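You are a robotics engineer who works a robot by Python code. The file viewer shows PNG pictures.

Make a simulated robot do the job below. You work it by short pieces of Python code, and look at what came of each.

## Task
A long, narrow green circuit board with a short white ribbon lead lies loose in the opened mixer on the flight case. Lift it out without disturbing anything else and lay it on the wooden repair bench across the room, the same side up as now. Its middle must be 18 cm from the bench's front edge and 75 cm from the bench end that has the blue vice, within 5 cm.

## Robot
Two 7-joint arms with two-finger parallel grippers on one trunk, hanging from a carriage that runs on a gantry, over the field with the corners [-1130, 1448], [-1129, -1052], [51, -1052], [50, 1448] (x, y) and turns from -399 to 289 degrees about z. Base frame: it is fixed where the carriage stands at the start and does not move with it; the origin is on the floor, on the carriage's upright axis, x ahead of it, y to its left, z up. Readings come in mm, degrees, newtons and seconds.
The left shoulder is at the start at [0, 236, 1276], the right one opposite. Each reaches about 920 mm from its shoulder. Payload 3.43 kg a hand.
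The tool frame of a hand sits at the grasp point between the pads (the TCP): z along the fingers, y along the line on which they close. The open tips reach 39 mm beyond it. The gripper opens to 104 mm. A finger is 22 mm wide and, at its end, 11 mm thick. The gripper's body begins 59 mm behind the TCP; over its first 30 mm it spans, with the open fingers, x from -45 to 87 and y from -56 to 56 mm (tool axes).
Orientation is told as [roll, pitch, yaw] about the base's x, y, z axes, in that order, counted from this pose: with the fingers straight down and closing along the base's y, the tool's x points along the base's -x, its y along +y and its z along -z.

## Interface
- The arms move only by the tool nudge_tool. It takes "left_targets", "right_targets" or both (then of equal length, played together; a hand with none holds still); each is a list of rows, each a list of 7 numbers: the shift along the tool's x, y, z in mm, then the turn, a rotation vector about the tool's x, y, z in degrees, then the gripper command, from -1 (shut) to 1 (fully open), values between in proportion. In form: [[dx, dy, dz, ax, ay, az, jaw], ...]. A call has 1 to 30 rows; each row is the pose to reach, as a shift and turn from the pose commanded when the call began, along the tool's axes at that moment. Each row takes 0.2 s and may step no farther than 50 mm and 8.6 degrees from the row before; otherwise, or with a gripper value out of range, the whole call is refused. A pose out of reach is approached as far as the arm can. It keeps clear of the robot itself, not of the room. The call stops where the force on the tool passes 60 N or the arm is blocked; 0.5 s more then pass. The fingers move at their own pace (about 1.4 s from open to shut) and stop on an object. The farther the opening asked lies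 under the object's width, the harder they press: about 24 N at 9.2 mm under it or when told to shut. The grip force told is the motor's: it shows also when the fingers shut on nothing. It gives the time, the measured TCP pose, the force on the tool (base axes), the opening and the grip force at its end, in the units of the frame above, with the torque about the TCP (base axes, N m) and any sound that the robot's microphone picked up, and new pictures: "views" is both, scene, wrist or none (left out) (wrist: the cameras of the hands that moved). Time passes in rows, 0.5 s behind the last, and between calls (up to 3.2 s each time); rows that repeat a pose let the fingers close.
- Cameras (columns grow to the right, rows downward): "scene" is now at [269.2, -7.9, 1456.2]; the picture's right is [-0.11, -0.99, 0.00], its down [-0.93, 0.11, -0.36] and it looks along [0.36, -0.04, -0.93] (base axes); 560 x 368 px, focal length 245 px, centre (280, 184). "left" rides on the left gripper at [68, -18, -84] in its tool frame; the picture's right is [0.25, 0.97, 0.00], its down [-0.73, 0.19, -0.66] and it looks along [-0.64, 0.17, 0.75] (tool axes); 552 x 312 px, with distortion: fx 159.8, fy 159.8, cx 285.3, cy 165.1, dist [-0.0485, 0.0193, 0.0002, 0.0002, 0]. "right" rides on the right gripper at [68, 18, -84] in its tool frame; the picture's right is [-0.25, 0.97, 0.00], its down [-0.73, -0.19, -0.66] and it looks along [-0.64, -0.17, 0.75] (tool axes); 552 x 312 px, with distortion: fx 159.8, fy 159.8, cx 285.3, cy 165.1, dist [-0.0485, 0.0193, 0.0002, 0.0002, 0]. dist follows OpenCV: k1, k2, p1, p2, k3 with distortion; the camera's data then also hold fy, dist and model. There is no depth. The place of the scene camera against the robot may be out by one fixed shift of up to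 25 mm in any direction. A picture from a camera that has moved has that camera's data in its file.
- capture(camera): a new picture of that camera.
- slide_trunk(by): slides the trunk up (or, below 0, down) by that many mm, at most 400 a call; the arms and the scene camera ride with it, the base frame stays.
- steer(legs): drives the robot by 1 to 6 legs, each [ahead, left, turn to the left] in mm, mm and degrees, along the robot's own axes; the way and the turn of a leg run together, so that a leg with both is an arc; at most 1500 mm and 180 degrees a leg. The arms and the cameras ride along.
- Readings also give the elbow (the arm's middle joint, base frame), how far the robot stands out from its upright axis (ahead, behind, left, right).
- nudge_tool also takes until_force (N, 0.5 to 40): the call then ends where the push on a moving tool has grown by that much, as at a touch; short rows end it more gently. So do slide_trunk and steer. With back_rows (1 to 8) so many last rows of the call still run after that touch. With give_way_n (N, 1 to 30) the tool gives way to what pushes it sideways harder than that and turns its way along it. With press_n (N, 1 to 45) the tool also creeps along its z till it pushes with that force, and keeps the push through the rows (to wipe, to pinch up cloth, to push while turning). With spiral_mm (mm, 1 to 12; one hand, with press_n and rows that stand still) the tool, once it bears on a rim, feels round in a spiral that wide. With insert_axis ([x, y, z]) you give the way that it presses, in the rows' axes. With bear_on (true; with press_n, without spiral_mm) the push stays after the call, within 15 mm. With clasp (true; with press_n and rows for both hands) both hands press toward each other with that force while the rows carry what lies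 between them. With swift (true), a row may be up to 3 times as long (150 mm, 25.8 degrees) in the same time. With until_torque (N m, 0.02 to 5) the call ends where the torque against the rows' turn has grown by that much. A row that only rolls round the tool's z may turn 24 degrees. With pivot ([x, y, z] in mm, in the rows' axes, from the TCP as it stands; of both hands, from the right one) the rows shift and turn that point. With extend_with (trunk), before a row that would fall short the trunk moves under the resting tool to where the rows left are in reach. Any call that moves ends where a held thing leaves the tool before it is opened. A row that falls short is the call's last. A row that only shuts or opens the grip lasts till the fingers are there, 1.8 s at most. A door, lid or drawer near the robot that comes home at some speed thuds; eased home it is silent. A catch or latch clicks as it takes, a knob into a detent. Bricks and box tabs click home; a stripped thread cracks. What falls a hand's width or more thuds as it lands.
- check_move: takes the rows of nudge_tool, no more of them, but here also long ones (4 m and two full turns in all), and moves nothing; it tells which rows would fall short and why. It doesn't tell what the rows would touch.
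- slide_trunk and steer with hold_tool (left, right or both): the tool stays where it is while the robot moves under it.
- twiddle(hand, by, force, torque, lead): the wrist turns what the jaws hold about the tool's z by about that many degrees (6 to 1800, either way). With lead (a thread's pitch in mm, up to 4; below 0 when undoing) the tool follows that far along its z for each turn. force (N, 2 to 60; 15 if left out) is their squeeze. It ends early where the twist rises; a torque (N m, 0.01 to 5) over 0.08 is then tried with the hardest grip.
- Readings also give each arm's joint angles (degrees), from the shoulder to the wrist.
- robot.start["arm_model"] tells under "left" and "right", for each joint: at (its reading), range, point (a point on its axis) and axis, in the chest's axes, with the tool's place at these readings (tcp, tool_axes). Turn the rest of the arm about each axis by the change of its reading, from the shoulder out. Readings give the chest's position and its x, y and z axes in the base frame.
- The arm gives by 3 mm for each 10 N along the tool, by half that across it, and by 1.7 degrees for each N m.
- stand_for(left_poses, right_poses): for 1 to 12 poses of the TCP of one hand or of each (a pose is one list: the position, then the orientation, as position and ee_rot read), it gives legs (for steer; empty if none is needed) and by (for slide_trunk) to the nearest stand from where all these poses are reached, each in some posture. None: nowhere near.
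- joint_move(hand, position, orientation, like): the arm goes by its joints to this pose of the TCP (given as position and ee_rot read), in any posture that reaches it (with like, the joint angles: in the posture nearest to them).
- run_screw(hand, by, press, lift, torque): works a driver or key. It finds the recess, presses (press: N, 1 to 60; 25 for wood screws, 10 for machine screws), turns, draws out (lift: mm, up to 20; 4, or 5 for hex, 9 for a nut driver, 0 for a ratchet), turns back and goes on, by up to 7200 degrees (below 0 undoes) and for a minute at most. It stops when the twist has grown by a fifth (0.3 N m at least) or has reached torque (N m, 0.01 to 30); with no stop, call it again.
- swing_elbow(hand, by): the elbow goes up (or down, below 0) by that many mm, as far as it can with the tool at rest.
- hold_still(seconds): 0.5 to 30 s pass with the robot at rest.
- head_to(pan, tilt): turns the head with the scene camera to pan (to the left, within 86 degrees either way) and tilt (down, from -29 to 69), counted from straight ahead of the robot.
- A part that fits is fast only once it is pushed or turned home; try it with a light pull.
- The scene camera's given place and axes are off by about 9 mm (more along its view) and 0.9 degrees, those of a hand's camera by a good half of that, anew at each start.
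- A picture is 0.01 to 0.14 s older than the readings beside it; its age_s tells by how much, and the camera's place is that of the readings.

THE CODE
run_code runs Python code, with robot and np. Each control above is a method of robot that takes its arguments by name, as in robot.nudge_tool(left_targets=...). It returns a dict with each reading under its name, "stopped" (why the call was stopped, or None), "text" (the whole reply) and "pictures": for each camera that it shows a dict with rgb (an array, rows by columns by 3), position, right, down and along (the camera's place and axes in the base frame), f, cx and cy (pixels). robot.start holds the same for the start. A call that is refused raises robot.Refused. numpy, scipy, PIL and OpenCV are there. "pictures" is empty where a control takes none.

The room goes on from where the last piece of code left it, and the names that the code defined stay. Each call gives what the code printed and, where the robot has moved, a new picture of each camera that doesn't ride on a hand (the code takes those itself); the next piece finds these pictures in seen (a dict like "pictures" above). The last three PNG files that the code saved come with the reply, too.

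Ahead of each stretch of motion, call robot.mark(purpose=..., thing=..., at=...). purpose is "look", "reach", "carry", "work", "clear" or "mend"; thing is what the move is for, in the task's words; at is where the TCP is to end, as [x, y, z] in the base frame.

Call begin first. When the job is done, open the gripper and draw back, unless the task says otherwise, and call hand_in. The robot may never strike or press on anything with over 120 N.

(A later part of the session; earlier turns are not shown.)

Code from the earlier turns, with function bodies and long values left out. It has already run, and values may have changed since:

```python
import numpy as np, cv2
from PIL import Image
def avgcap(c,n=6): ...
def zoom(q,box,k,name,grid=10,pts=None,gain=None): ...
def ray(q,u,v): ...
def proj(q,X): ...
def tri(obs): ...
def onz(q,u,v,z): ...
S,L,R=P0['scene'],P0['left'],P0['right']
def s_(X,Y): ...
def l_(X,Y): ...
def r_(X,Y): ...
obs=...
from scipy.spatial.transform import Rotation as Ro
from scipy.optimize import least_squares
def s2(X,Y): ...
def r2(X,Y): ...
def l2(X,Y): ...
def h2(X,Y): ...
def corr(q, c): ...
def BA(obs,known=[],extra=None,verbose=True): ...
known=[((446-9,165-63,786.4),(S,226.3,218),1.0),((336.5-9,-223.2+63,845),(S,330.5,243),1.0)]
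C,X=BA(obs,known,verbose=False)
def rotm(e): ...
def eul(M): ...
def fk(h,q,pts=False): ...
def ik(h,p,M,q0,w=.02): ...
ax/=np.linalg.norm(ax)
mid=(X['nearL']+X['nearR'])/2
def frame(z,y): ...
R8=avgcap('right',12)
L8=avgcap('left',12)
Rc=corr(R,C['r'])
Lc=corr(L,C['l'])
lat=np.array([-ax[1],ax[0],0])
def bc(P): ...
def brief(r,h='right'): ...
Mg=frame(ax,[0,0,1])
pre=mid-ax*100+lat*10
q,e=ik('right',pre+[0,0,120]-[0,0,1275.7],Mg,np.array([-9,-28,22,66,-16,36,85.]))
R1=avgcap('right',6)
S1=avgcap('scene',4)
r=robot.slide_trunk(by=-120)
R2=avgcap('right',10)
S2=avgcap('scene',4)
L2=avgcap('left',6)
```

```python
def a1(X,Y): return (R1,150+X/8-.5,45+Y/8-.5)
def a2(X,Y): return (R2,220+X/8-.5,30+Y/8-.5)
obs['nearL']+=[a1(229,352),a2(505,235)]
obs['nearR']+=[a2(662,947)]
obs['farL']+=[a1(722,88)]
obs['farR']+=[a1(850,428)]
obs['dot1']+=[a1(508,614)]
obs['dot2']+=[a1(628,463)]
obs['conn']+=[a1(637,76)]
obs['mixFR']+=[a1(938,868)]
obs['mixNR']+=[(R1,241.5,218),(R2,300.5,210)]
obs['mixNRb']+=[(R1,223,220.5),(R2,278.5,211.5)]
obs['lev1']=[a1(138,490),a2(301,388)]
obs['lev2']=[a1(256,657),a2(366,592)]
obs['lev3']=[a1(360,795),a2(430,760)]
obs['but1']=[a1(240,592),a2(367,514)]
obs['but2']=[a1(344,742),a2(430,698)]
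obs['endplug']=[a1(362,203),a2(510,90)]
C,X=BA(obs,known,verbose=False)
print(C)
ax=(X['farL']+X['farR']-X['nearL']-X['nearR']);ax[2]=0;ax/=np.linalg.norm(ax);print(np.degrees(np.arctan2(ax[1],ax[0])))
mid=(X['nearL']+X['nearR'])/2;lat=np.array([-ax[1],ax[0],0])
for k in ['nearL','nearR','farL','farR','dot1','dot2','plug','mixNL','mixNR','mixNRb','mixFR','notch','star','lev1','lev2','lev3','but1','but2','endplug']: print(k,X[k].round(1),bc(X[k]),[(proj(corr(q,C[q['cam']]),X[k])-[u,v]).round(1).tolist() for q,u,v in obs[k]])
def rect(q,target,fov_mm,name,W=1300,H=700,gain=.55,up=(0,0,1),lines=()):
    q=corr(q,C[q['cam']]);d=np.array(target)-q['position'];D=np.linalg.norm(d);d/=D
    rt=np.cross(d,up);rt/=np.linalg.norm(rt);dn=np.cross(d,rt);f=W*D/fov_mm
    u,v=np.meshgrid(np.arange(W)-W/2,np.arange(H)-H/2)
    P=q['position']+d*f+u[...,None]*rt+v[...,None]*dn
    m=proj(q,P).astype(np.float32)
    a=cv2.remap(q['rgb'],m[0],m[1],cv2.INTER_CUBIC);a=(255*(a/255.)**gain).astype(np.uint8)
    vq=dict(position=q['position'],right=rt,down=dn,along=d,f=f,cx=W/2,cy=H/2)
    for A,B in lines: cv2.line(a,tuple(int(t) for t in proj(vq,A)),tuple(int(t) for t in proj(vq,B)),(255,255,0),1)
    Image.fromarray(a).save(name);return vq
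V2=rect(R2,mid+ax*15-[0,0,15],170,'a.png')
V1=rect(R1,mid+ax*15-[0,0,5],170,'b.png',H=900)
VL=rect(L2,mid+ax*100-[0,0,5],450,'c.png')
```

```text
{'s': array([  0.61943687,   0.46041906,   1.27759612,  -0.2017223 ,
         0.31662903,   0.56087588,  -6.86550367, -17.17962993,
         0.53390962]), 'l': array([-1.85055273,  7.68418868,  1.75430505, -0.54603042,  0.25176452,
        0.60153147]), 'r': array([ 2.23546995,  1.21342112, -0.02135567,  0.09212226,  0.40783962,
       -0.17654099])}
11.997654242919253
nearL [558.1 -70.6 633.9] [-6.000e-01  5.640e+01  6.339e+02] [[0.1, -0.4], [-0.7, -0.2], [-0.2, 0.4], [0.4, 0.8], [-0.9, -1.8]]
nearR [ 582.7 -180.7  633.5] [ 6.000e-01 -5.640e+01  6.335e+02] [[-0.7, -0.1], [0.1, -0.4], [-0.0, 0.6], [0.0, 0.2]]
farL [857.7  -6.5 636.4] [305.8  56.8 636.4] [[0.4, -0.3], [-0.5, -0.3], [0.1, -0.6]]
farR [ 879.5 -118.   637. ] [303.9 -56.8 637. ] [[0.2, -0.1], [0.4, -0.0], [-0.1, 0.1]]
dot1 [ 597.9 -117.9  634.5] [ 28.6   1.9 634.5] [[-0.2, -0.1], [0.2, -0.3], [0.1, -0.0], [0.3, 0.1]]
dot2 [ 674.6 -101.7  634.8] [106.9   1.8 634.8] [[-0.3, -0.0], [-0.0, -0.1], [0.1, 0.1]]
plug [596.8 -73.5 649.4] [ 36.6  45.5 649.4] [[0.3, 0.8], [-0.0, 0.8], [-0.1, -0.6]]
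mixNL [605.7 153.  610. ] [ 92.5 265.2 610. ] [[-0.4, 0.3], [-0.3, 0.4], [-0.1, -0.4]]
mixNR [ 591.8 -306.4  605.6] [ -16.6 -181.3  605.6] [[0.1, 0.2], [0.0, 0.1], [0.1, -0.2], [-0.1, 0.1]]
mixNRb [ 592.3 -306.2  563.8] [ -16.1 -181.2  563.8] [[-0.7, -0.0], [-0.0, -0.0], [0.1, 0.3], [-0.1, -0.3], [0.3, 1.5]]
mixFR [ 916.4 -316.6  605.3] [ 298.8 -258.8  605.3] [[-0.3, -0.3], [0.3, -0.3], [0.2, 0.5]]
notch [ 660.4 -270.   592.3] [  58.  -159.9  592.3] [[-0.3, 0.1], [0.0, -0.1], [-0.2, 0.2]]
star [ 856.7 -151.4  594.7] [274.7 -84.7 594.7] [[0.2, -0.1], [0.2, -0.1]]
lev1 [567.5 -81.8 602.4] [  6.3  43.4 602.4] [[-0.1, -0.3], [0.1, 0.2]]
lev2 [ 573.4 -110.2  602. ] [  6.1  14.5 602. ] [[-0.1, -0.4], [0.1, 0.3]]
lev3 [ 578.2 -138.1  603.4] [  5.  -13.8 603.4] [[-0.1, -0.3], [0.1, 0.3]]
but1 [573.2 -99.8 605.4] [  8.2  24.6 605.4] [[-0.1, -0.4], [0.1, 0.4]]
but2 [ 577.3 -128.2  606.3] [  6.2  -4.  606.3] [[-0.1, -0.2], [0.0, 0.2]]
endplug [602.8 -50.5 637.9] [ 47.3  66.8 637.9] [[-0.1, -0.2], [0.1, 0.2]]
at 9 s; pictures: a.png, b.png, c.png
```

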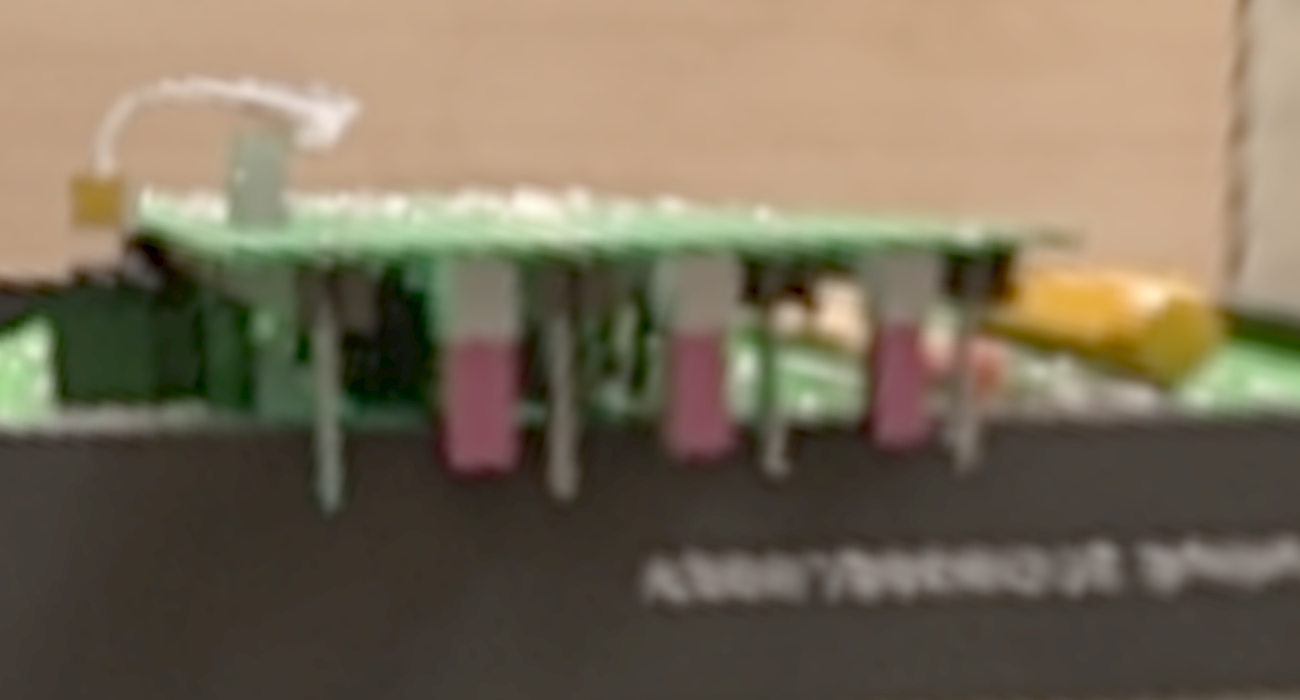

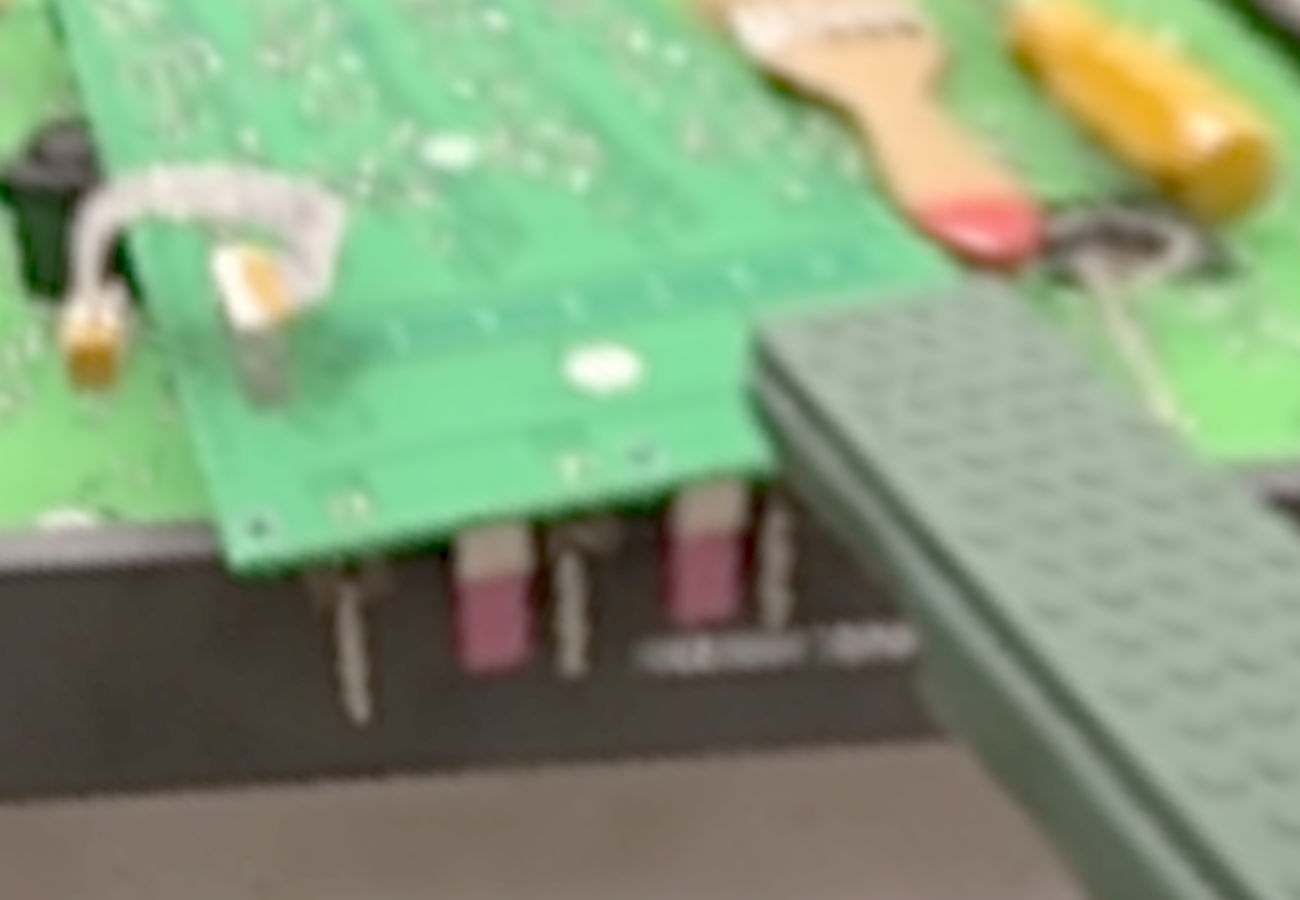

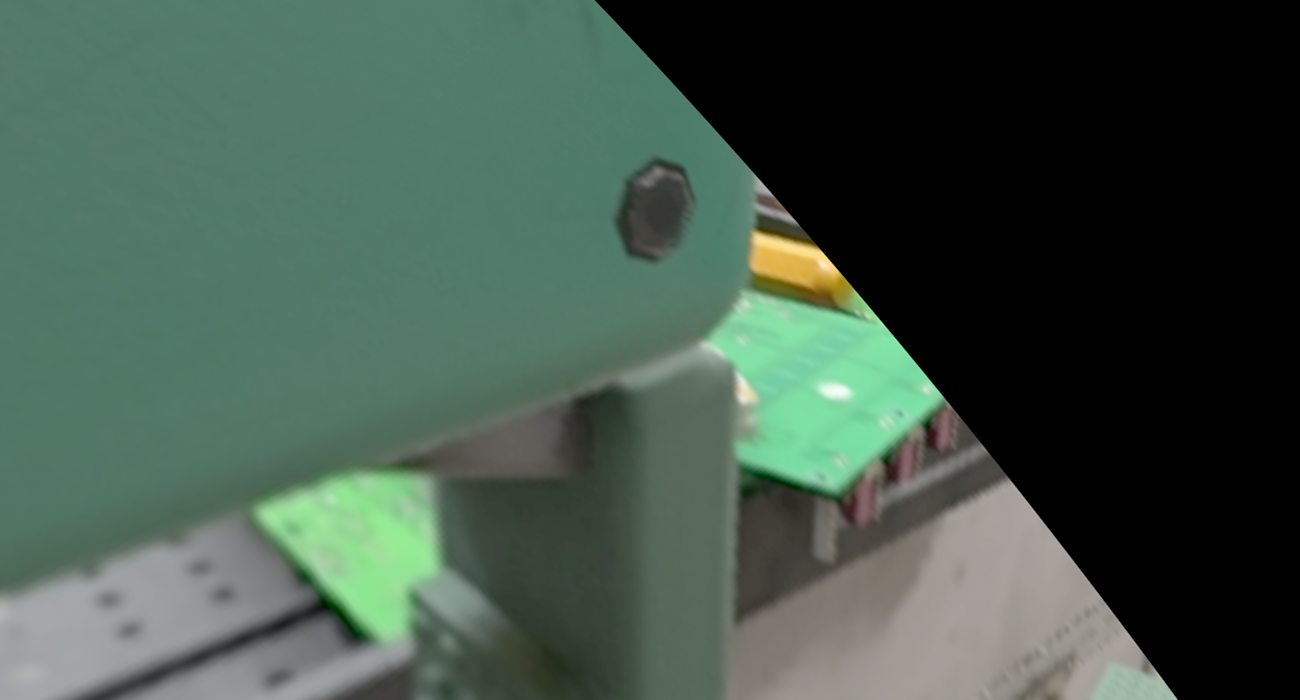

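```python
st=r
def pose(r,h='right'): return np.array(r[h+'_position']),rotm(r[h+'_ee_rot'])
p2,M2=pose(st)
R2c=corr(R2,C['r']);R1c=corr(R1,C['r'])
def onplane(q,u,v,P,n):
    o,d=ray(q,u,v);return o+d*((P-o)@n)/(d@n)
zoom(R2,(335,90,485,220),8,'a.png',gain=.6)
zoom(R2,(130,120,250,250),8,'b.png',gain=.6)
# wall top edge from two views
def planeof(q,a,b):
    o,d1=ray(q,*a);_,d2=ray(q,*b);n=np.cross(d1,d2);return o,n/np.linalg.norm(n)
o,n=planeof(V2,(0,440),(1300,418))
for p in [(70,0),(235,340)]:
    _,u,v=a1(*p);P=onplane(R1c,u,v,o,n);print('wall',P.round(1),bc(P))
for nm,p in [('shaft',(630,392)),('shaft',(605,375)),('dark',(390,405)),('dk',(100,400)),('far',(20,318)),('far',(1270,338))]:
    print(nm,bc(onz(V2,*p,594.5)))
for nm,p in [('lev1',(330,512)),('b1l',(446,470)),('b1r',(517,470)),('lev2',(563,500)),('b2l',(668,458)),('b2r',(735,458)),('lev3',(777,480)),('b3l',(874,446)),('b3r',(928,446)),('lev4',(964,472))]:
    print(nm,bc(onplane(V2,*p,mid+ax*6.5,ax)))
print(bc(p2))
```

```text
wall [604.1 -14.1 605.9] [ 56.1 102.1 605.9]
wall [602.4 -63.3 605.9] [ 44.3  54.3 605.9]
shaft [147.7 -44.7 594.5]
shaft [178.1 -49.4 594.5]
dark [145.9   8.  594.5]
dk [174.4  63.3 594.5]
far [388.4  80.1 594.5]
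far [ 193.9 -256.   594.5]
lev1 [  6.5  43.4 602. ]
b1l [  6.5  29.4 606.1]
b1r [  6.5  20.5 605.6]
lev2 [  6.5  14.7 601.4]
b2l [  6.5   0.7 605.9]
b2r [  6.5  -8.5 605.3]
lev3 [  6.5 -14.5 602. ]
b3l [  6.5 -28.6 605.7]
b3r [  6.5 -36.7 605.2]
lev4 [  6.5 -42.4 601.3]
[-102.4    8.5  620.2]
at 9 s; pictures: a.png, b.png
```

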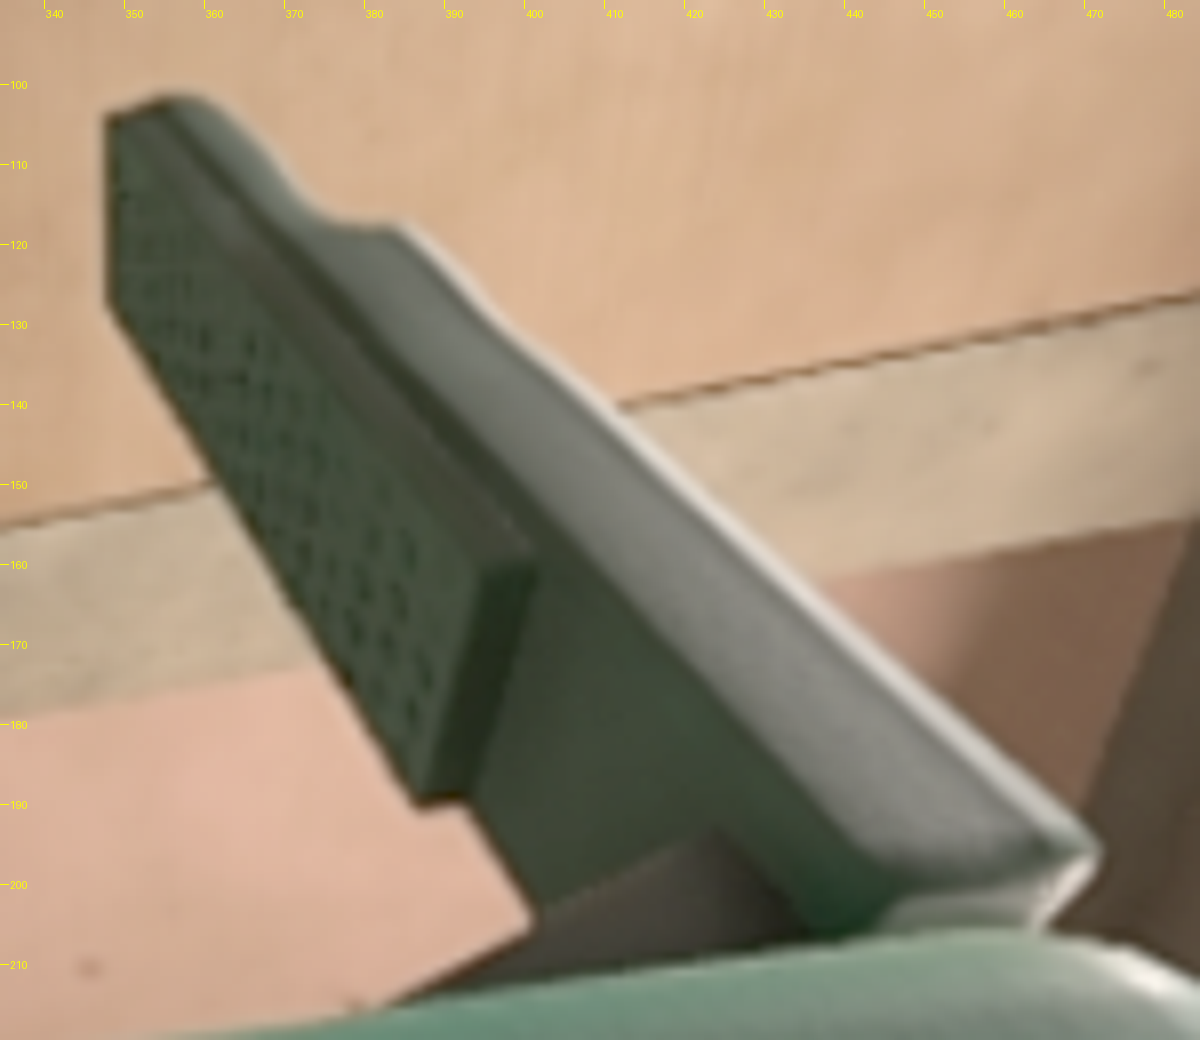

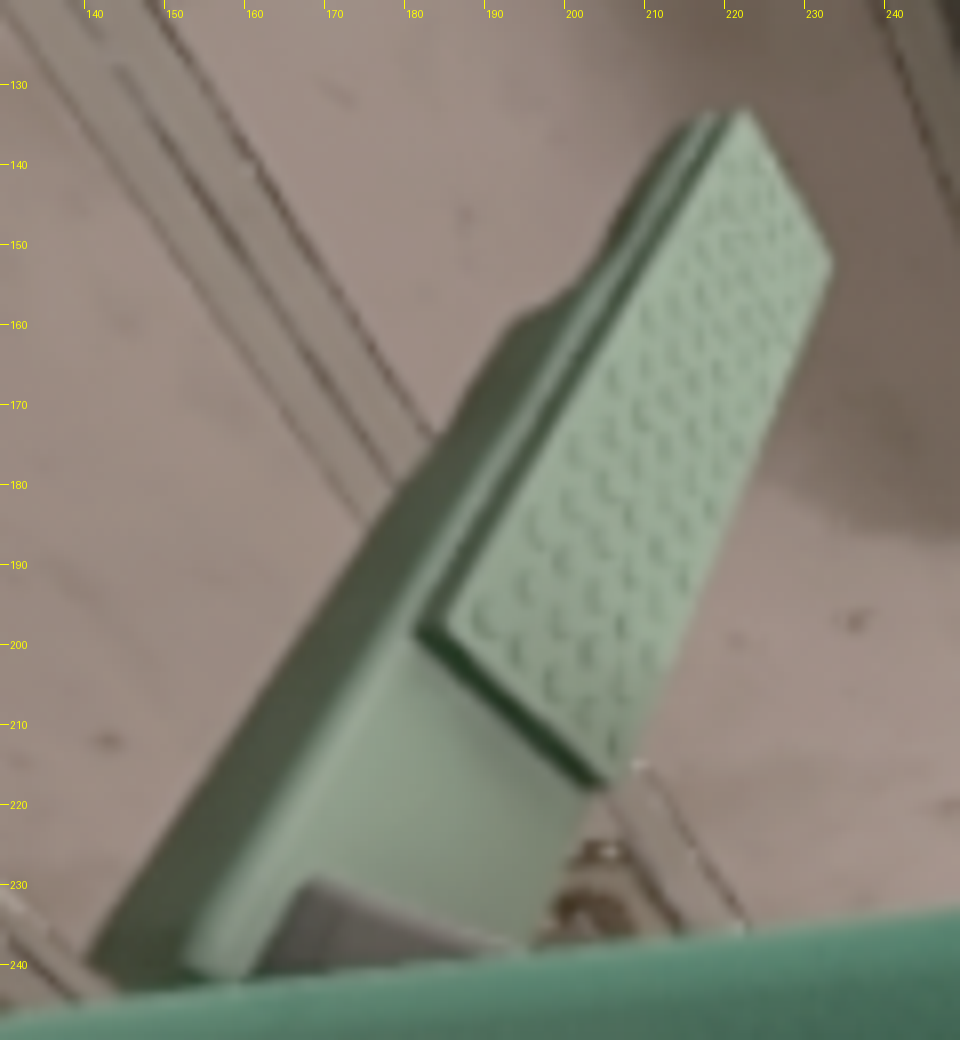

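```python
def fa(X,Y): return (335+X/8-.5,90+Y/8-.5)
def fb(X,Y): return (130+X/8-.5,120+Y/8-.5)
padpx=[((1,1,1),fa(104,117)),((-1,1,1),fa(106,303)),((1,1,0),fa(484,566)),((-1,1,0),fa(417,810)),
((1,-1,1),fb(746,105)),((-1,-1,1),fb(835,263)),((1,-1,0),fb(443,622)),((-1,-1,0),fb(612,785))]
def f(x):
    q=corr(R2,x[:6]);r=[x[:6]/[3,3,3,.33,.33,.33],[(x[7]-38.5)/.7]]
    for (a,b,c),uv in padpx:
        r.append((proj(q,p2+M2@[a*x[6],b*52,x[7] if c else x[8]])-uv)/.4)
    return np.concatenate(r)
s=least_squares(f,[0,0,0,0,0,0,10,39,-10.]);print(s.x.round(2),s.fun.round(1))
w,zt,zb=s.x[6:]
known2=known+[(p2+M2@[a*w,b*52,zt if c else zb],(R2,)+uv,.5) for (a,b,c),uv in padpx]
obs['nearL']=obs['nearL'][:4]
C,X=BA(obs,known2,verbose=False);print(C)
ax=(X['farL']+X['farR']-X['nearL']-X['nearR']);ax[2]=0;ax/=np.linalg.norm(ax);print(np.degrees(np.arctan2(ax[1],ax[0])))
mid=(X['nearL']+X['nearR'])/2;lat=np.array([-ax[1],ax[0],0])
for k in ['nearL','nearR','farL','farR','dot1','dot2','plug','mixNL','mixNR','mixNRb','mixFR','notch','star','lev1','lev2','lev3','but1','but2','endplug']: print(k,X[k].round(1),bc(X[k]),[(proj(corr(q,C[q['cam']]),X[k])-[u,v]).round(1).tolist() for q,u,v in obs[k]])
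R2c=corr(R2,C['r']);R1c=corr(R1,C['r'])
for p in [(175,95),(205,99),(260,145),(300,200),(335,222),(395,223),(500,325),(1100,848)]:
    print((M2.T@(onplane(R2c,*fa(*p),p2+M2[:,0]*10,M2[:,0])-p2)).round(1))
print(bc(p2))
```

```text
[ -1.17   3.92   4.55   0.34   0.19  -0.37  10.34  38.45 -30.07] [-0.4  1.3  1.5  1.   0.6 -1.1 -0.1  0.2 -1.7 -0.1  0.4 -0.8  0.4  0.8
  0.4  0.2  1.3 -1.  -0.8 -0.  -0.2  0.8 -0.1]
{'s': array([  0.33771802,  -0.21919851,   0.98997718,  -0.1610267 ,
         0.31997016,   0.5884043 ,  -7.29113245, -18.36071976,
         5.68367612]), 'l': array([ 0.14441419,  8.81863987,  4.67349439, -0.51056659,  0.16641801,
        0.56320276]), 'r': array([-1.69906492,  3.75425217,  4.5084699 ,  0.23432967,  0.45659743,
       -0.28582031])}
11.967806301052168
nearL [563.9 -72.4 626.6] [-2.000e-01  5.720e+01  6.266e+02] [[0.1, -0.4], [-0.1, -0.1], [0.1, 0.0], [-0.1, -0.0]]
nearR [ 588.  -184.2  628.2] [ 2.000e-01 -5.720e+01  6.282e+02] [[-0.6, -0.2], [-0.2, -0.3], [0.2, 0.6], [-0.3, 0.1]]
farL [868.   -7.5 629.1] [310.7  57.6 629.1] [[0.4, -0.2], [-0.4, -0.2], [0.0, -0.5]]
farR [ 889.7 -120.7  630.1] [308.5 -57.6 630.1] [[0.2, -0.1], [0.4, 0.1], [-0.1, 0.2]]
dot1 [ 604.1 -121.2  627.7] [ 29.1   1.1 627.7] [[0.0, -0.2], [0.3, -0.4], [0.1, -0.1], [0.3, 0.1]]
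dot2 [ 682.  -104.5  627.9] [108.7   1.3 627.9] [[-0.1, -0.1], [0.0, -0.2], [0.1, 0.1]]
plug [603.2 -76.1 642.8] [ 37.5  45.5 642.8] [[0.5, 0.6], [-0.0, 0.9], [0.0, -0.7]]
mixNL [613.4 155.  600.8] [ 95.4 269.4 600.8] [[-0.4, 0.1], [-0.3, 0.4], [-0.1, -0.5]]
mixNR [ 596.7 -311.   600.5] [ -17.6 -183.1  600.5] [[0.1, 0.2], [0.1, -0.1], [0.4, -0.2], [-0.2, 0.2]]
mixNRb [ 597.2 -310.9  558.1] [ -17.  -183.   558.1] [[-0.7, -0.0], [0.1, -0.2], [0.0, 0.4], [0.1, -0.4], [0.1, 1.6]]
mixFR [ 926.6 -321.9  598.6] [ 302.9 -262.1  598.6] [[-0.4, -0.2], [0.3, -0.1], [0.1, 0.6]]
notch [ 666.6 -274.7  586.4] [  58.3 -162.   586.4] [[-0.2, 0.1], [0.0, -0.1], [-0.2, 0.2]]
star [ 867.3 -154.6  586.3] [279.6 -86.2 586.3] [[0.2, -0.1], [0.2, -0.1]]
lev1 [570.1 -84.8 597.4] [  3.3  43.8 597.4] [[-0.1, -0.4], [0.1, 0.3]]
lev2 [ 576.1 -113.2  597. ] [  3.3  14.8 597. ] [[-0.1, -0.5], [0.1, 0.4]]
lev3 [ 580.9 -141.   598.5] [  2.3 -13.5 598.5] [[-0.1, -0.4], [0.1, 0.3]]
but1 [ 575.9 -102.8  600.4] [  5.3  25.  600.4] [[-0.1, -0.5], [0.1, 0.5]]
but2 [ 580.  -131.2  601.4] [  3.4  -3.7 601.4] [[-0.1, -0.3], [0.1, 0.3]]
endplug [605.3 -53.2 632.9] [ 44.3  67.3 632.9] [[-0.1, -0.3], [0.1, 0.3]]
[10.  58.9 39.2]
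[10.  60.9 36.8]
[10.  61.4 25.1]
[10.  60.3 14.2]
[10.  61.   9.7]
[10.  64.6  7.7]
[10.  64.2 -8. ]
[ 10.   64.8 -51.4]
[-107.2   12.2  620.2]
at 9 s; pictures: none, as the robot has not moved
```

```python
def jaw(mm): return float(np.clip(mm/52-1,-1,1))
cur={'p':p2.copy(),'M':M2.copy(),'j':1.0}
def rows_to(ways,step=20,astep=4,ease=True):
    # ways: list of (p,M,jaw)
    p0,M0=cur['p'],cur['M'];rows=[];pa,Ma,ja=p0,M0,cur['j']
    for p,M,j in ways:
        p=np.array(p,float);rv=Ro.from_matrix(Ma.T@M).as_rotvec()
        n=max(1,int(np.ceil(max(np.linalg.norm(p-pa)/step,np.degrees(np.linalg.norm(rv))/astep))))
        for i in range(1,n+1):
            t=i/n;pp=pa+(p-pa)*t;MM=Ma@Ro.from_rotvec(rv*t).as_matrix()
            rows.append([float(v) for v in list(M0.T@(pp-p0))+list(np.degrees(Ro.from_matrix(M0.T@MM).as_rotvec()))+[ja+(j-ja)*t]])
        pa,Ma,ja=p,M,j
    return rows
def go(ways,step=20,astep=4,**kw):
    global st
    st=robot.nudge_tool(right_targets=rows_to(ways,step,astep),**kw)
    cur['p'],cur['M']=pose(st);cur['j']=ways[-1][2];brief(st);return st
def B(a,l,z): P=mid+ax*a+lat*l;P[2]=z;return P
Mg=frame(ax,[0,0,1])
robot.mark(purpose="reach",thing="long green circuit board",at=B(-21,0,615).tolist())
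go([(B(-49,0,614),Mg,jaw(54))],step=12)
p3,M3=pose(st)
R3=avgcap('right',10);R3['cam']='r'
print(M3.T@(R3['position']-p3),M2.T@(R2['position']-p2))
zoom(R3,(220,30,360,200),7,'a.png',gain=.6)
V3=rect(R3,mid+ax*5-[0,0,15],170,'b.png')
```

```text
t 10.7 stopped None
  right_position [527.9, -138.5, 615.2]
  right_ee_rot [90.0, -0.1, -77.6]
  right_wrist_force [-0.4, 0.4, 0.3]
  right_ft_torque [-0.01, -0.01, -0.03]
  right_opening 53.9
  right_grasp_force 0.0
  right_joint angles [-9.2, -12.1, 17.9, 53.2, -15.1, 36.3, 85.5]
  left_position [447.7, 165.0, 706.0]
  robot x, y, heading [-0.4, -2.2, -0.1]
  chest position [1.0, 1.0, 1156.2]
["right joints allow a turn about the tool's z of: [90.0, -260.0]"]
[ 67.32115718  19.01752649 -83.27938209] [ 68.34699979  19.56154362 -83.45587835]
at 11 s; pictures: scene, a.png, b.png
```

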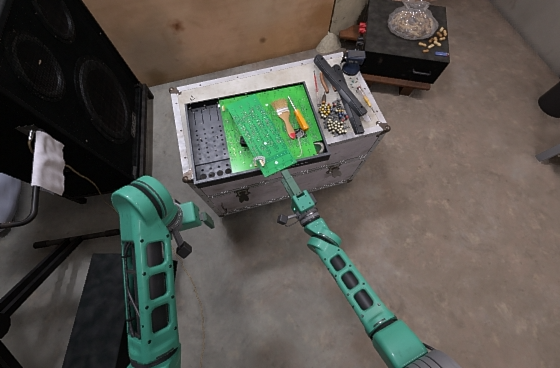

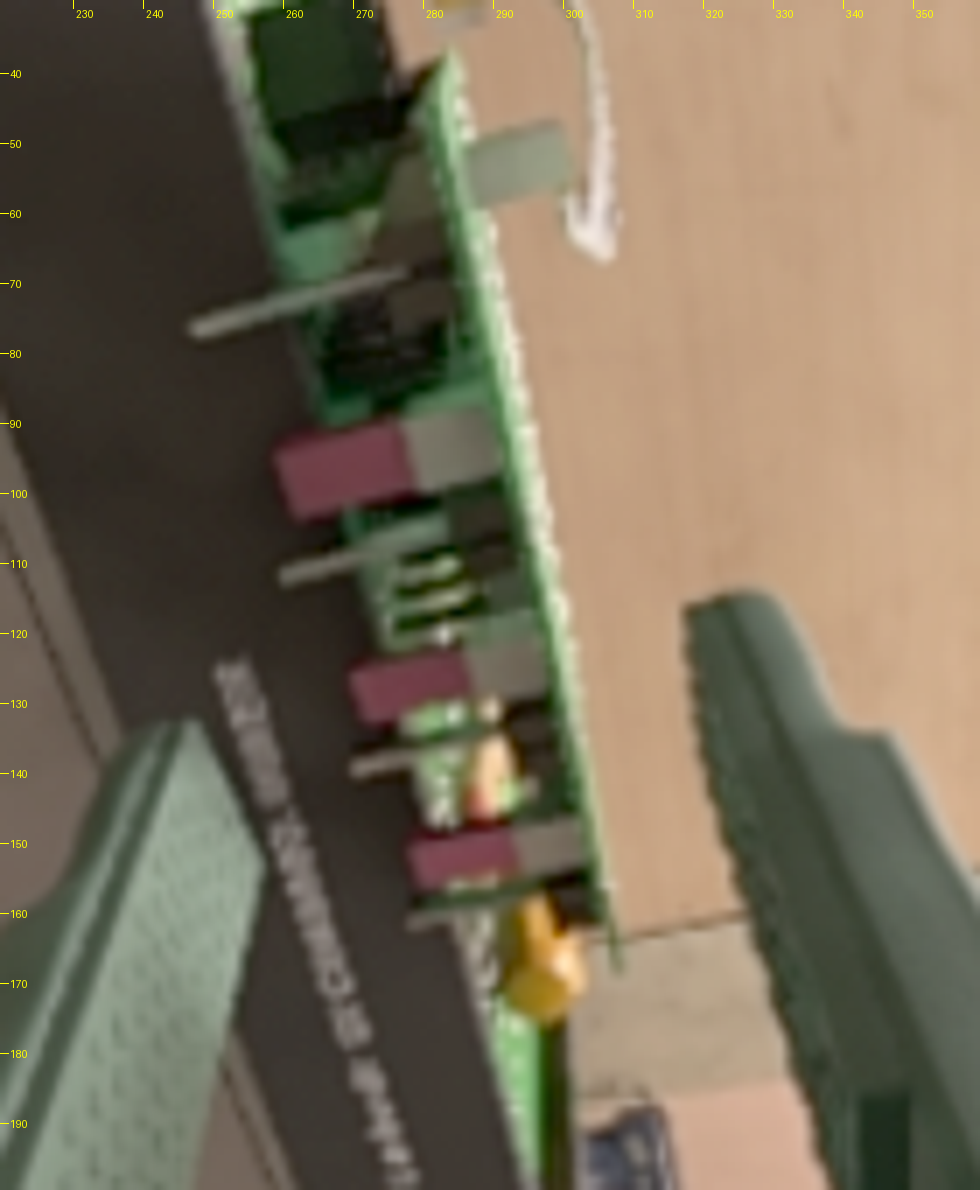

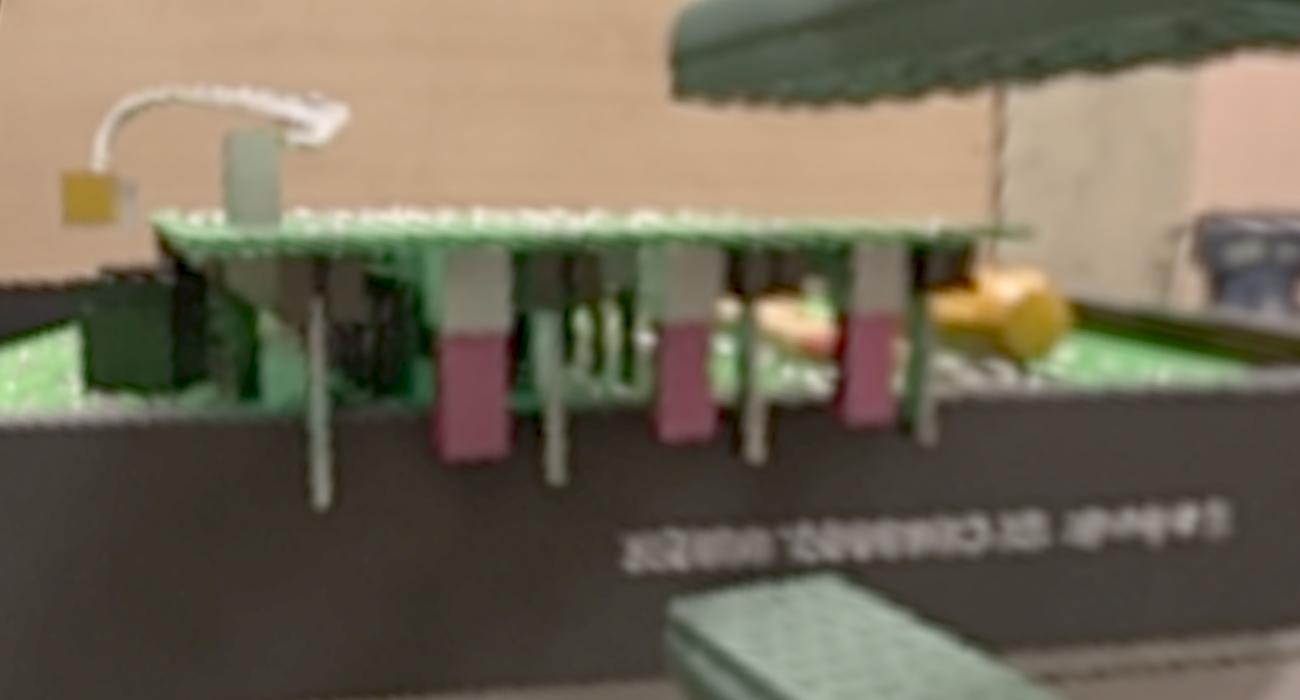

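```python
def a3(X,Y): return (R3,220+X/7-.5,30+Y/7-.5)
obs['lev1']+=[a3(188,331)];obs['lev2']+=[a3(278,577)];obs['lev3']+=[a3(350,770)]
obs['but1']+=[a3(282,486)];obs['but2']+=[a3(356,699)]
obs['nearR']+=[a3(620,972)]
obs['socket']=[a1(466,352),a2(601,240),a3(567,150)]
known3=known2+[(p3+M3@[a*w,b*27,zt],a3(*uv),.6) for (a,b),uv in [((1,1),(683,607)),((1,-1),(193,718)),((-1,-1),(266,862))]]
C,X=BA(obs,known3,verbose=False);print(C)
for k in ['nearL','nearR','farL','farR','dot1','socket','mixNL','mixNR','lev1','lev2','lev3','but1','but2','endplug']: print(k,X[k].round(1),bc(X[k]),[(proj(corr(q,C[q['cam']]),X[k])-[u,v]).round(1).tolist() for q,u,v in obs[k]])
print(bc(p3))
R3c=corr(R3,C['r']);R2c=corr(R2,C['r']);R1c=corr(R1,C['r'])
V3=rect(R3,mid+ax*5-[0,0,15],170,'b.png')
o,n=planeof(V3,(0,428),(1300,392))
for p in [(70,0),(235,340)]:
    _,u,v=a1(*p);P=onplane(R1c,u,v,o,n);print('wall',P.round(1),bc(P))
S3=avgcap('scene',6);S3['cam']='s';S3c=corr(S3,C['s'])
zoom(S3,(235,135,325,205),12,'a.png',pts=[proj(S3c,p3+M3@[a*10.5,36,39]) for a in(-1,1)]+[proj(S3c,X[k]) for k in ['nearL','nearR','dot1']])
L3=avgcap('left',8);L3['cam']='l';L3c=corr(L3,C['l'])
zoom(L3,(0,100,110,260),7,'c.png',gain=.6,pts=[proj(L3c,p3+M3@[a*10.5,b*27,38.5]) for a in(-1,1) for b in (-1,1)]+[proj(L3c,X[k]) for k in ['nearL','dot1','lev1','but1','but2']])
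```

```text
{'s': array([ -0.0258822 ,  -0.02861162,   0.91448609,  -0.15311655,
         0.33873793,   0.58771586,  -7.36662635, -18.51811132,
         5.98213723]), 'l': array([ 0.39197403,  8.4564248 ,  4.60141897, -0.53187339,  0.14938187,
        0.54184163]), 'r': array([-1.5685261 ,  3.47973715,  4.46275313,  0.1924095 ,  0.40871302,
       -0.33740864])}
nearL [563.7 -72.4 626.5] [-3.000e-01  5.720e+01  6.265e+02] [[0.1, -0.4], [-0.1, -0.0], [0.2, 0.0], [-0.1, 0.0]]
nearR [ 588.  -184.8  627.7] [ 1.000e-01 -5.780e+01  6.277e+02] [[-0.5, -0.2], [-0.2, -0.4], [0.0, 0.5], [-0.5, 0.6], [0.2, -0.6]]
farL [868.5  -7.5 628.5] [311.3  57.5 628.5] [[0.4, -0.2], [-0.4, -0.3], [0.1, -0.5]]
farR [ 890.3 -120.8  629.5] [309.1 -57.8 629.5] [[0.2, -0.1], [0.4, 0.1], [-0.1, 0.2]]
dot1 [ 604.  -121.2  627.6] [ 29.    1.1 627.6] [[0.0, -0.2], [0.3, -0.3], [0.2, -0.2], [0.4, 0.1]]
socket [602.8 -76.  641.3] [ 37.2  45.6 641.3] [[-0.3, -2.1], [0.0, 1.2], [0.2, 0.1]]
mixNL [613.7 155.1 599.9] [ 95.7 269.4 599.9] [[-0.4, 0.2], [-0.3, 0.4], [-0.1, -0.5]]
mixNR [ 596.8 -311.2  600.4] [ -17.5 -183.3  600.4] [[0.1, 0.2], [0.2, -0.1], [0.4, -0.3], [-0.3, 0.3]]
lev1 [571.1 -85.2 596.3] [  4.2  43.1 596.3] [[0.0, 0.1], [-0.5, 1.2], [0.3, -0.8]]
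lev2 [ 576.4 -113.5  596.4] [  3.5  14.4 596.4] [[-0.1, -0.1], [-0.2, 0.9], [0.2, -0.5]]
lev3 [ 582.1 -141.6  597.1] [  3.3 -14.3 597.1] [[-0.2, -0.1], [-0.6, 0.9], [0.6, -0.5]]
but1 [ 575.8 -103.3  600.1] [  5.1  24.5 600.1] [[-0.0, -0.0], [0.1, 1.1], [-0.0, -0.6]]
but2 [ 580.3 -131.5  600.8] [  3.6  -4.1 600.8] [[-0.1, -0.0], [-0.2, 0.7], [0.2, -0.5]]
endplug [605.2 -53.2 632.7] [ 44.2  67.4 632.7] [[-0.1, -0.3], [0.1, 0.3]]
[-49.1  -0.  615.2]
wall [605.7 -17.3 601.1] [ 52.2 102.4 601.1]
wall [604.8 -66.2 600.8] [ 41.1  54.8 600.8]
at 11 s; pictures: b.png, a.png, c.png
```

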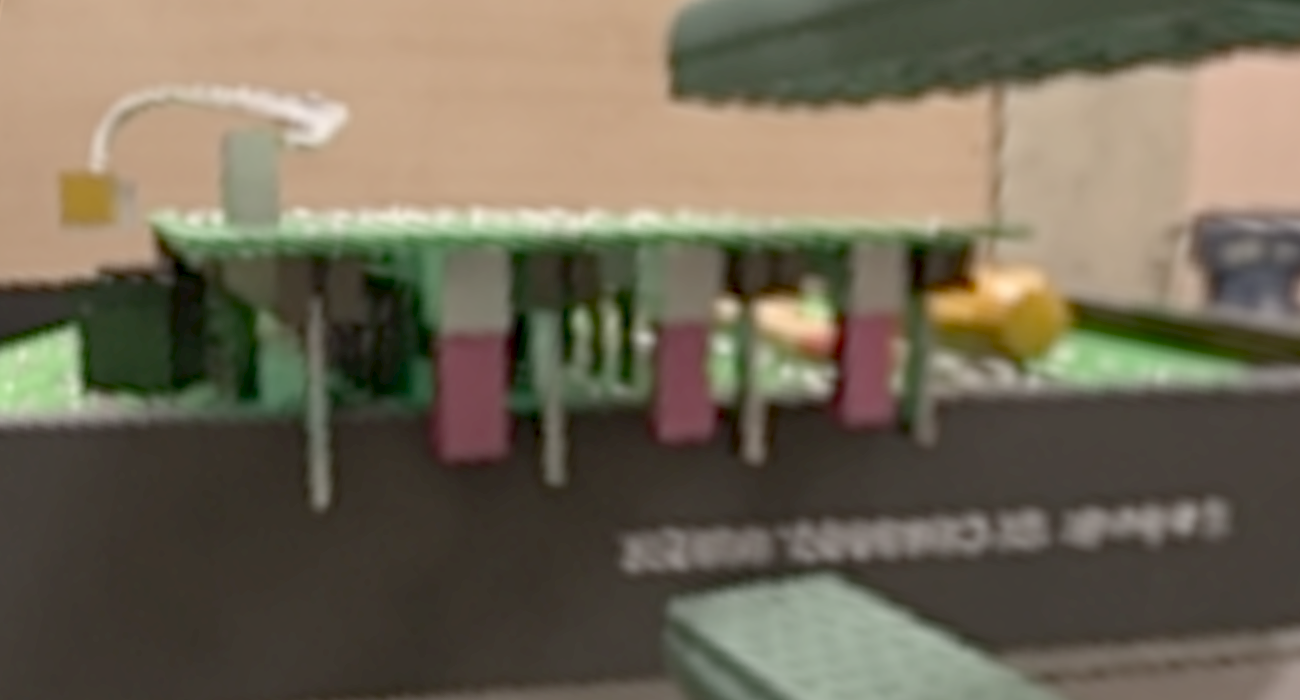

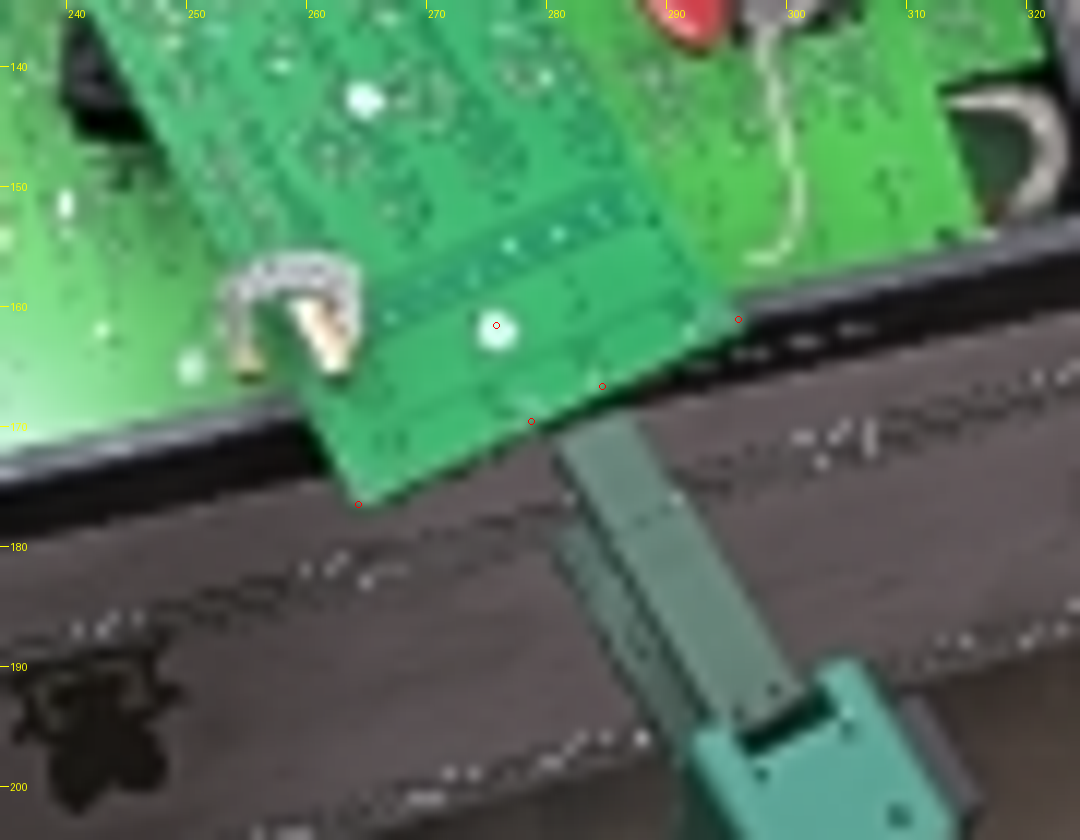

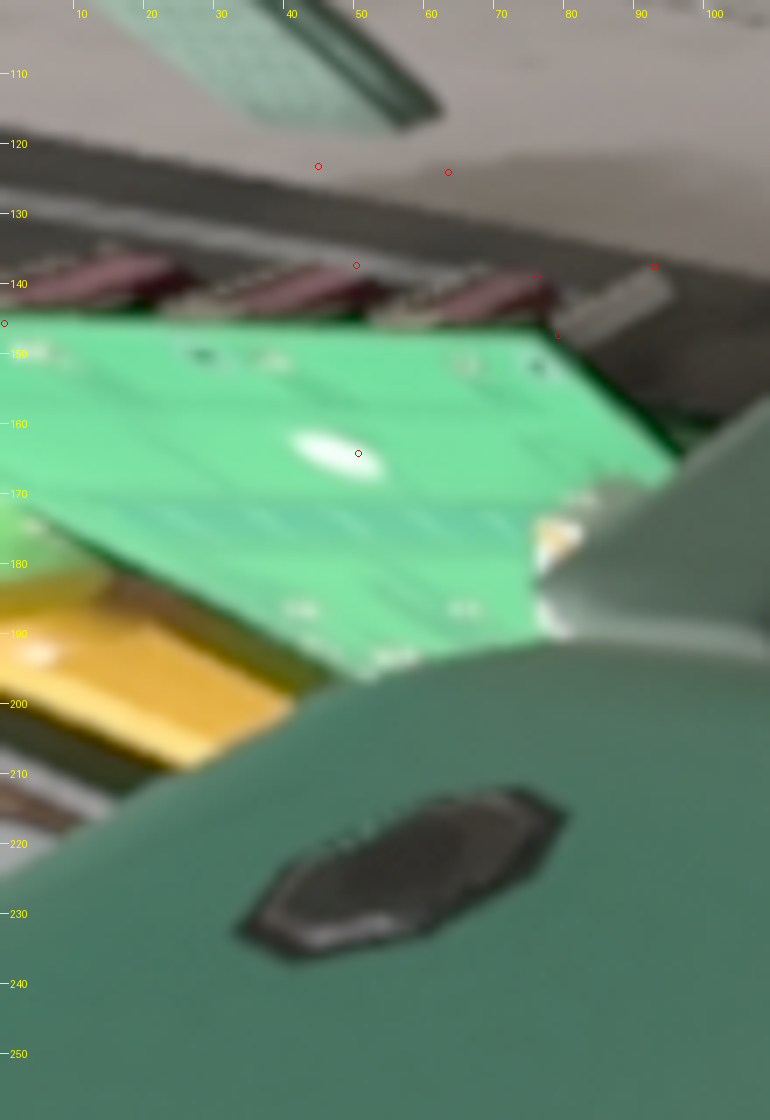

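```python
def s3(X,Y): return (S3,235+X/12-.5,135+Y/12-.5)
def l3(X,Y): return (L3,X/7-.5,100+Y/7-.5)
obs.pop('socket')
obs['nearL']+=[s3(362,511),l3(538,329)]
obs['nearR']+=[s3(745,327)]
obs['dot1']+=[s3(497,331),l3(338,454)]
obs['lev1']+=[l3(663,281)]
obs['tipU+']=[s3(553,436)];obs['tipU-']=[s3(628,407)]
obs.pop('tipU+');obs.pop('tipU-')
kn=known3[2:]+[(p3+M3@[10.5,35,38.5],s3(553,438),.6),(p3+M3@[-10.5,35,38.5],s3(628,408),.6),
 (p3+M3@[w,-27,zt],l3(400,134),.6),(p3+M3@[-w,-27,zt],l3(262,127),1.0)]
def BA2(obs,known,X0=None):
    keys=list(obs);pics=[]
    for q in [o[0] for k in keys for o in obs[k]]+[k[1][0] for k in known]:
        if not any(q is p for p in pics): pics.append(q)
    n=21+6*len(pics)
    x0=np.concatenate([np.concatenate([C['s'],C['l'],C['r']]),np.zeros(n-21)]+[X0[k] if k in X0 else tri(obs[k])[0] for k in keys])
    sig=np.array([4,4,7,.55,.55,.55,11,11,11]+[3,3,3,.33,.33,.33]*2+[1.2,1.2,1.2,.12,.12,.12]*len(pics))
    def un(x):
        Cc={'s':x[:9],'l':x[9:15],'r':x[15:21]}
        return Cc,{k:x[n+3*i:n+3+3*i] for i,k in enumerate(keys)},{id(q):corr(corr(q,Cc[q['cam']]),x[21+6*i:27+6*i]) for i,q in enumerate(pics)}
    def f(x):
        Cc,X,Q=un(x);r=[x[:n]/sig]
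        for k in keys:
            for q,u,v in obs[k]: r.append((proj(Q[id(q)],X[k])-[u,v])/.5)
        for P,(q,u,v),s in known: r.append((proj(Q[id(q)],P)-[u,v])/s)
        return np.concatenate(r)
    sol=least_squares(f,x0,loss='soft_l1',f_scale=2.5,max_nfev=60)
    print(sol.x[21:n].reshape(-1,6).round(1))
    return un(sol.x)
C2,X2,Q=BA2(obs,kn,X);print(C2)
for k in ['nearL','nearR','farL','farR','dot1','mixNL','mixNR','star','lev1','lev2','lev3','but1','but2','endplug']: print(k,X2[k].round(1),bc(X2[k]),[(proj(Q[id(q)],X2[k])-[u,v]).round(1).tolist() for q,u,v in obs[k]])
print([(proj(Q[id(q)],P)-[u,v]).round(1).tolist() for P,(q,u,v),s in kn])
o,n=planeof(Q[id(R3)],a3(200,0)[1:],a3(520,1190)[1:])
for p in [(70,0),(235,340)]:
    _,u,v=a1(*p);P=onplane(Q[id(R1)],u,v,o,n);print('wall',P.round(1),bc(P))
```

```text
[[ 0.3  0.2 -0.1 -0.1  0.   0. ]
 [-0.1  0.5 -0.1 -0.  -0.   0.1]
 [ 0.9  3.2 -0.  -0.3  0.1 -0. ]
 [ 0.9 -1.7  0.   0.   0.   0.1]
 [-0.2 -0.1  0.   0.  -0.  -0. ]
 [ 0.3  0.5  1.  -0.   0.1 -0. ]
 [-0.9  2.4 -1.1  0.4 -0.1 -0. ]
 [-1.  -3.4  2.  -0.   0.  -0. ]
 [-0.1 -0.1  0.1  0.  -0.   0. ]]
{'s': array([-2.17430832e-01, -3.59921138e-02, -4.61120378e-03, -1.10309842e-01,
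        2.54965951e-01,  4.53336119e-01, -2.85840553e+00, -1.69838848e+01,
        6.91175049e+00]), 'l': array([ 1.54023385, 11.91954177,  7.13613758, -0.49030577,  0.2144262 ,
        0.38362595]), 'r': array([-0.71677851,  2.00255409,  5.48459811,  0.32357341,  0.46831154,
       -0.35134735])}
nearL [567.8 -69.9 627.9] [  4.1  58.8 627.9] [[-0.0, -0.4], [-0.2, -0.1], [0.3, 0.3], [-0.5, 0.1], [0.1, -0.1], [-0.0, 0.3]]
nearR [ 592.8 -183.   628. ] [  5.2 -57.1 628. ] [[-0.4, -0.3], [-0.1, -0.4], [-0.1, 0.7], [-0.5, -1.1], [0.2, 0.6], [-0.0, -0.2]]
farL [870.6  -4.6 631.9] [314.   59.9 631.9] [[0.4, -0.2], [-0.3, -0.1], [-0.0, -0.4]]
farR [ 892.8 -117.7  632.9] [312.2 -55.4 632.9] [[0.2, -0.0], [0.5, 0.2], [-0.2, 0.2]]
dot1 [ 608.8 -118.7  628.9] [ 34.2   2.6 628.9] [[-0.1, -0.4], [0.3, -0.1], [0.2, 0.2], [0.0, -0.0], [0.3, -0.2], [-0.1, -0.2]]
mixNL [616.6 157.4 601.9] [ 99.1 271.1 601.9] [[-0.4, 0.2], [-0.3, 0.3], [-0.1, -0.3]]
mixNR [ 601.  -310.5  601. ] [ -13.3 -183.4  601. ] [[0.4, 0.3], [-0.3, -0.0], [-0.1, 0.2], [0.0, -0.6]]
star [ 871.2 -151.9  588.3] [283.9 -84.3 588.3] [[0.2, -0.1], [0.1, -0.1]]
lev1 [579.9 -82.5 595.3] [ 13.4  44.  595.3] [[0.7, -0.2], [-0.1, -0.3], [-0.0, 0.1], [0.1, -0.8]]
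lev2 [ 584.  -111.6  595.7] [ 11.3  14.7 595.7] [[0.1, -0.2], [0.1, -0.6], [-0.1, 0.5]]
lev3 [ 590.2 -140.5  596.4] [ 11.5 -14.9 596.4] [[0.1, -0.1], [-0.5, -0.6], [0.3, 0.5]]
but1 [ 583.1 -101.1  599.7] [ 12.7  25.2 599.7] [[0.1, -0.1], [0.4, -0.4], [-0.3, 0.3]]
but2 [ 588.2 -130.1  600.2] [ 11.6  -4.3 600.2] [[0.1, -0.0], [-0.0, -0.8], [-0.1, 0.5]]
endplug [613.4 -50.  632.6] [ 52.9  68.8 632.6] [[-0.0, -0.1], [0.0, 0.1]]
[[-0.1, -0.0], [-0.2, 0.7], [-0.3, 0.1], [0.4, 0.2], [0.1, 0.9], [-0.4, 0.1], [0.1, 0.0], [0.3, 0.3], [-1.4, -1.6], [1.5, -1.7], [0.1, -2.0], [-0.2, 0.5], [-0.5, 0.1], [-0.0, 0.8], [0.4, 0.8]]
wall [612.6 -13.5 601.2] [ 59.7 104.7 601.2]
wall [611.4 -63.3 601. ] [ 48.2  56.2 601. ]
at 11 s; pictures: none, as the robot has not moved
```

```python
NOM=dict(R2);NOM.update(position=np.array([68,18,-84.]),right=M2.T@R2['right'],down=M2.T@R2['down'],along=M2.T@R2['along'])
print(M2.T@R2['right'],M2.T@R2['along'],M3.T@R3['right'],M3.T@R3['along'])
zoom(R3,(190,100,420,260),6,'a.png',gain=.6,pts=[proj(R2c,p2+M2@[a*w,b*27,c]) for a in(-1,1) for b in(-1,1) for c in (zt,zb)])
```

```text
[-2.51963536e-01  9.67785413e-01  3.48146344e-04] [-0.63471901 -0.16548543  0.75483837] [-0.2526069   0.96756059 -0.00202823] [-0.63732741 -0.1649126   0.75274143]
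at 11 s; pictures: a.png
```

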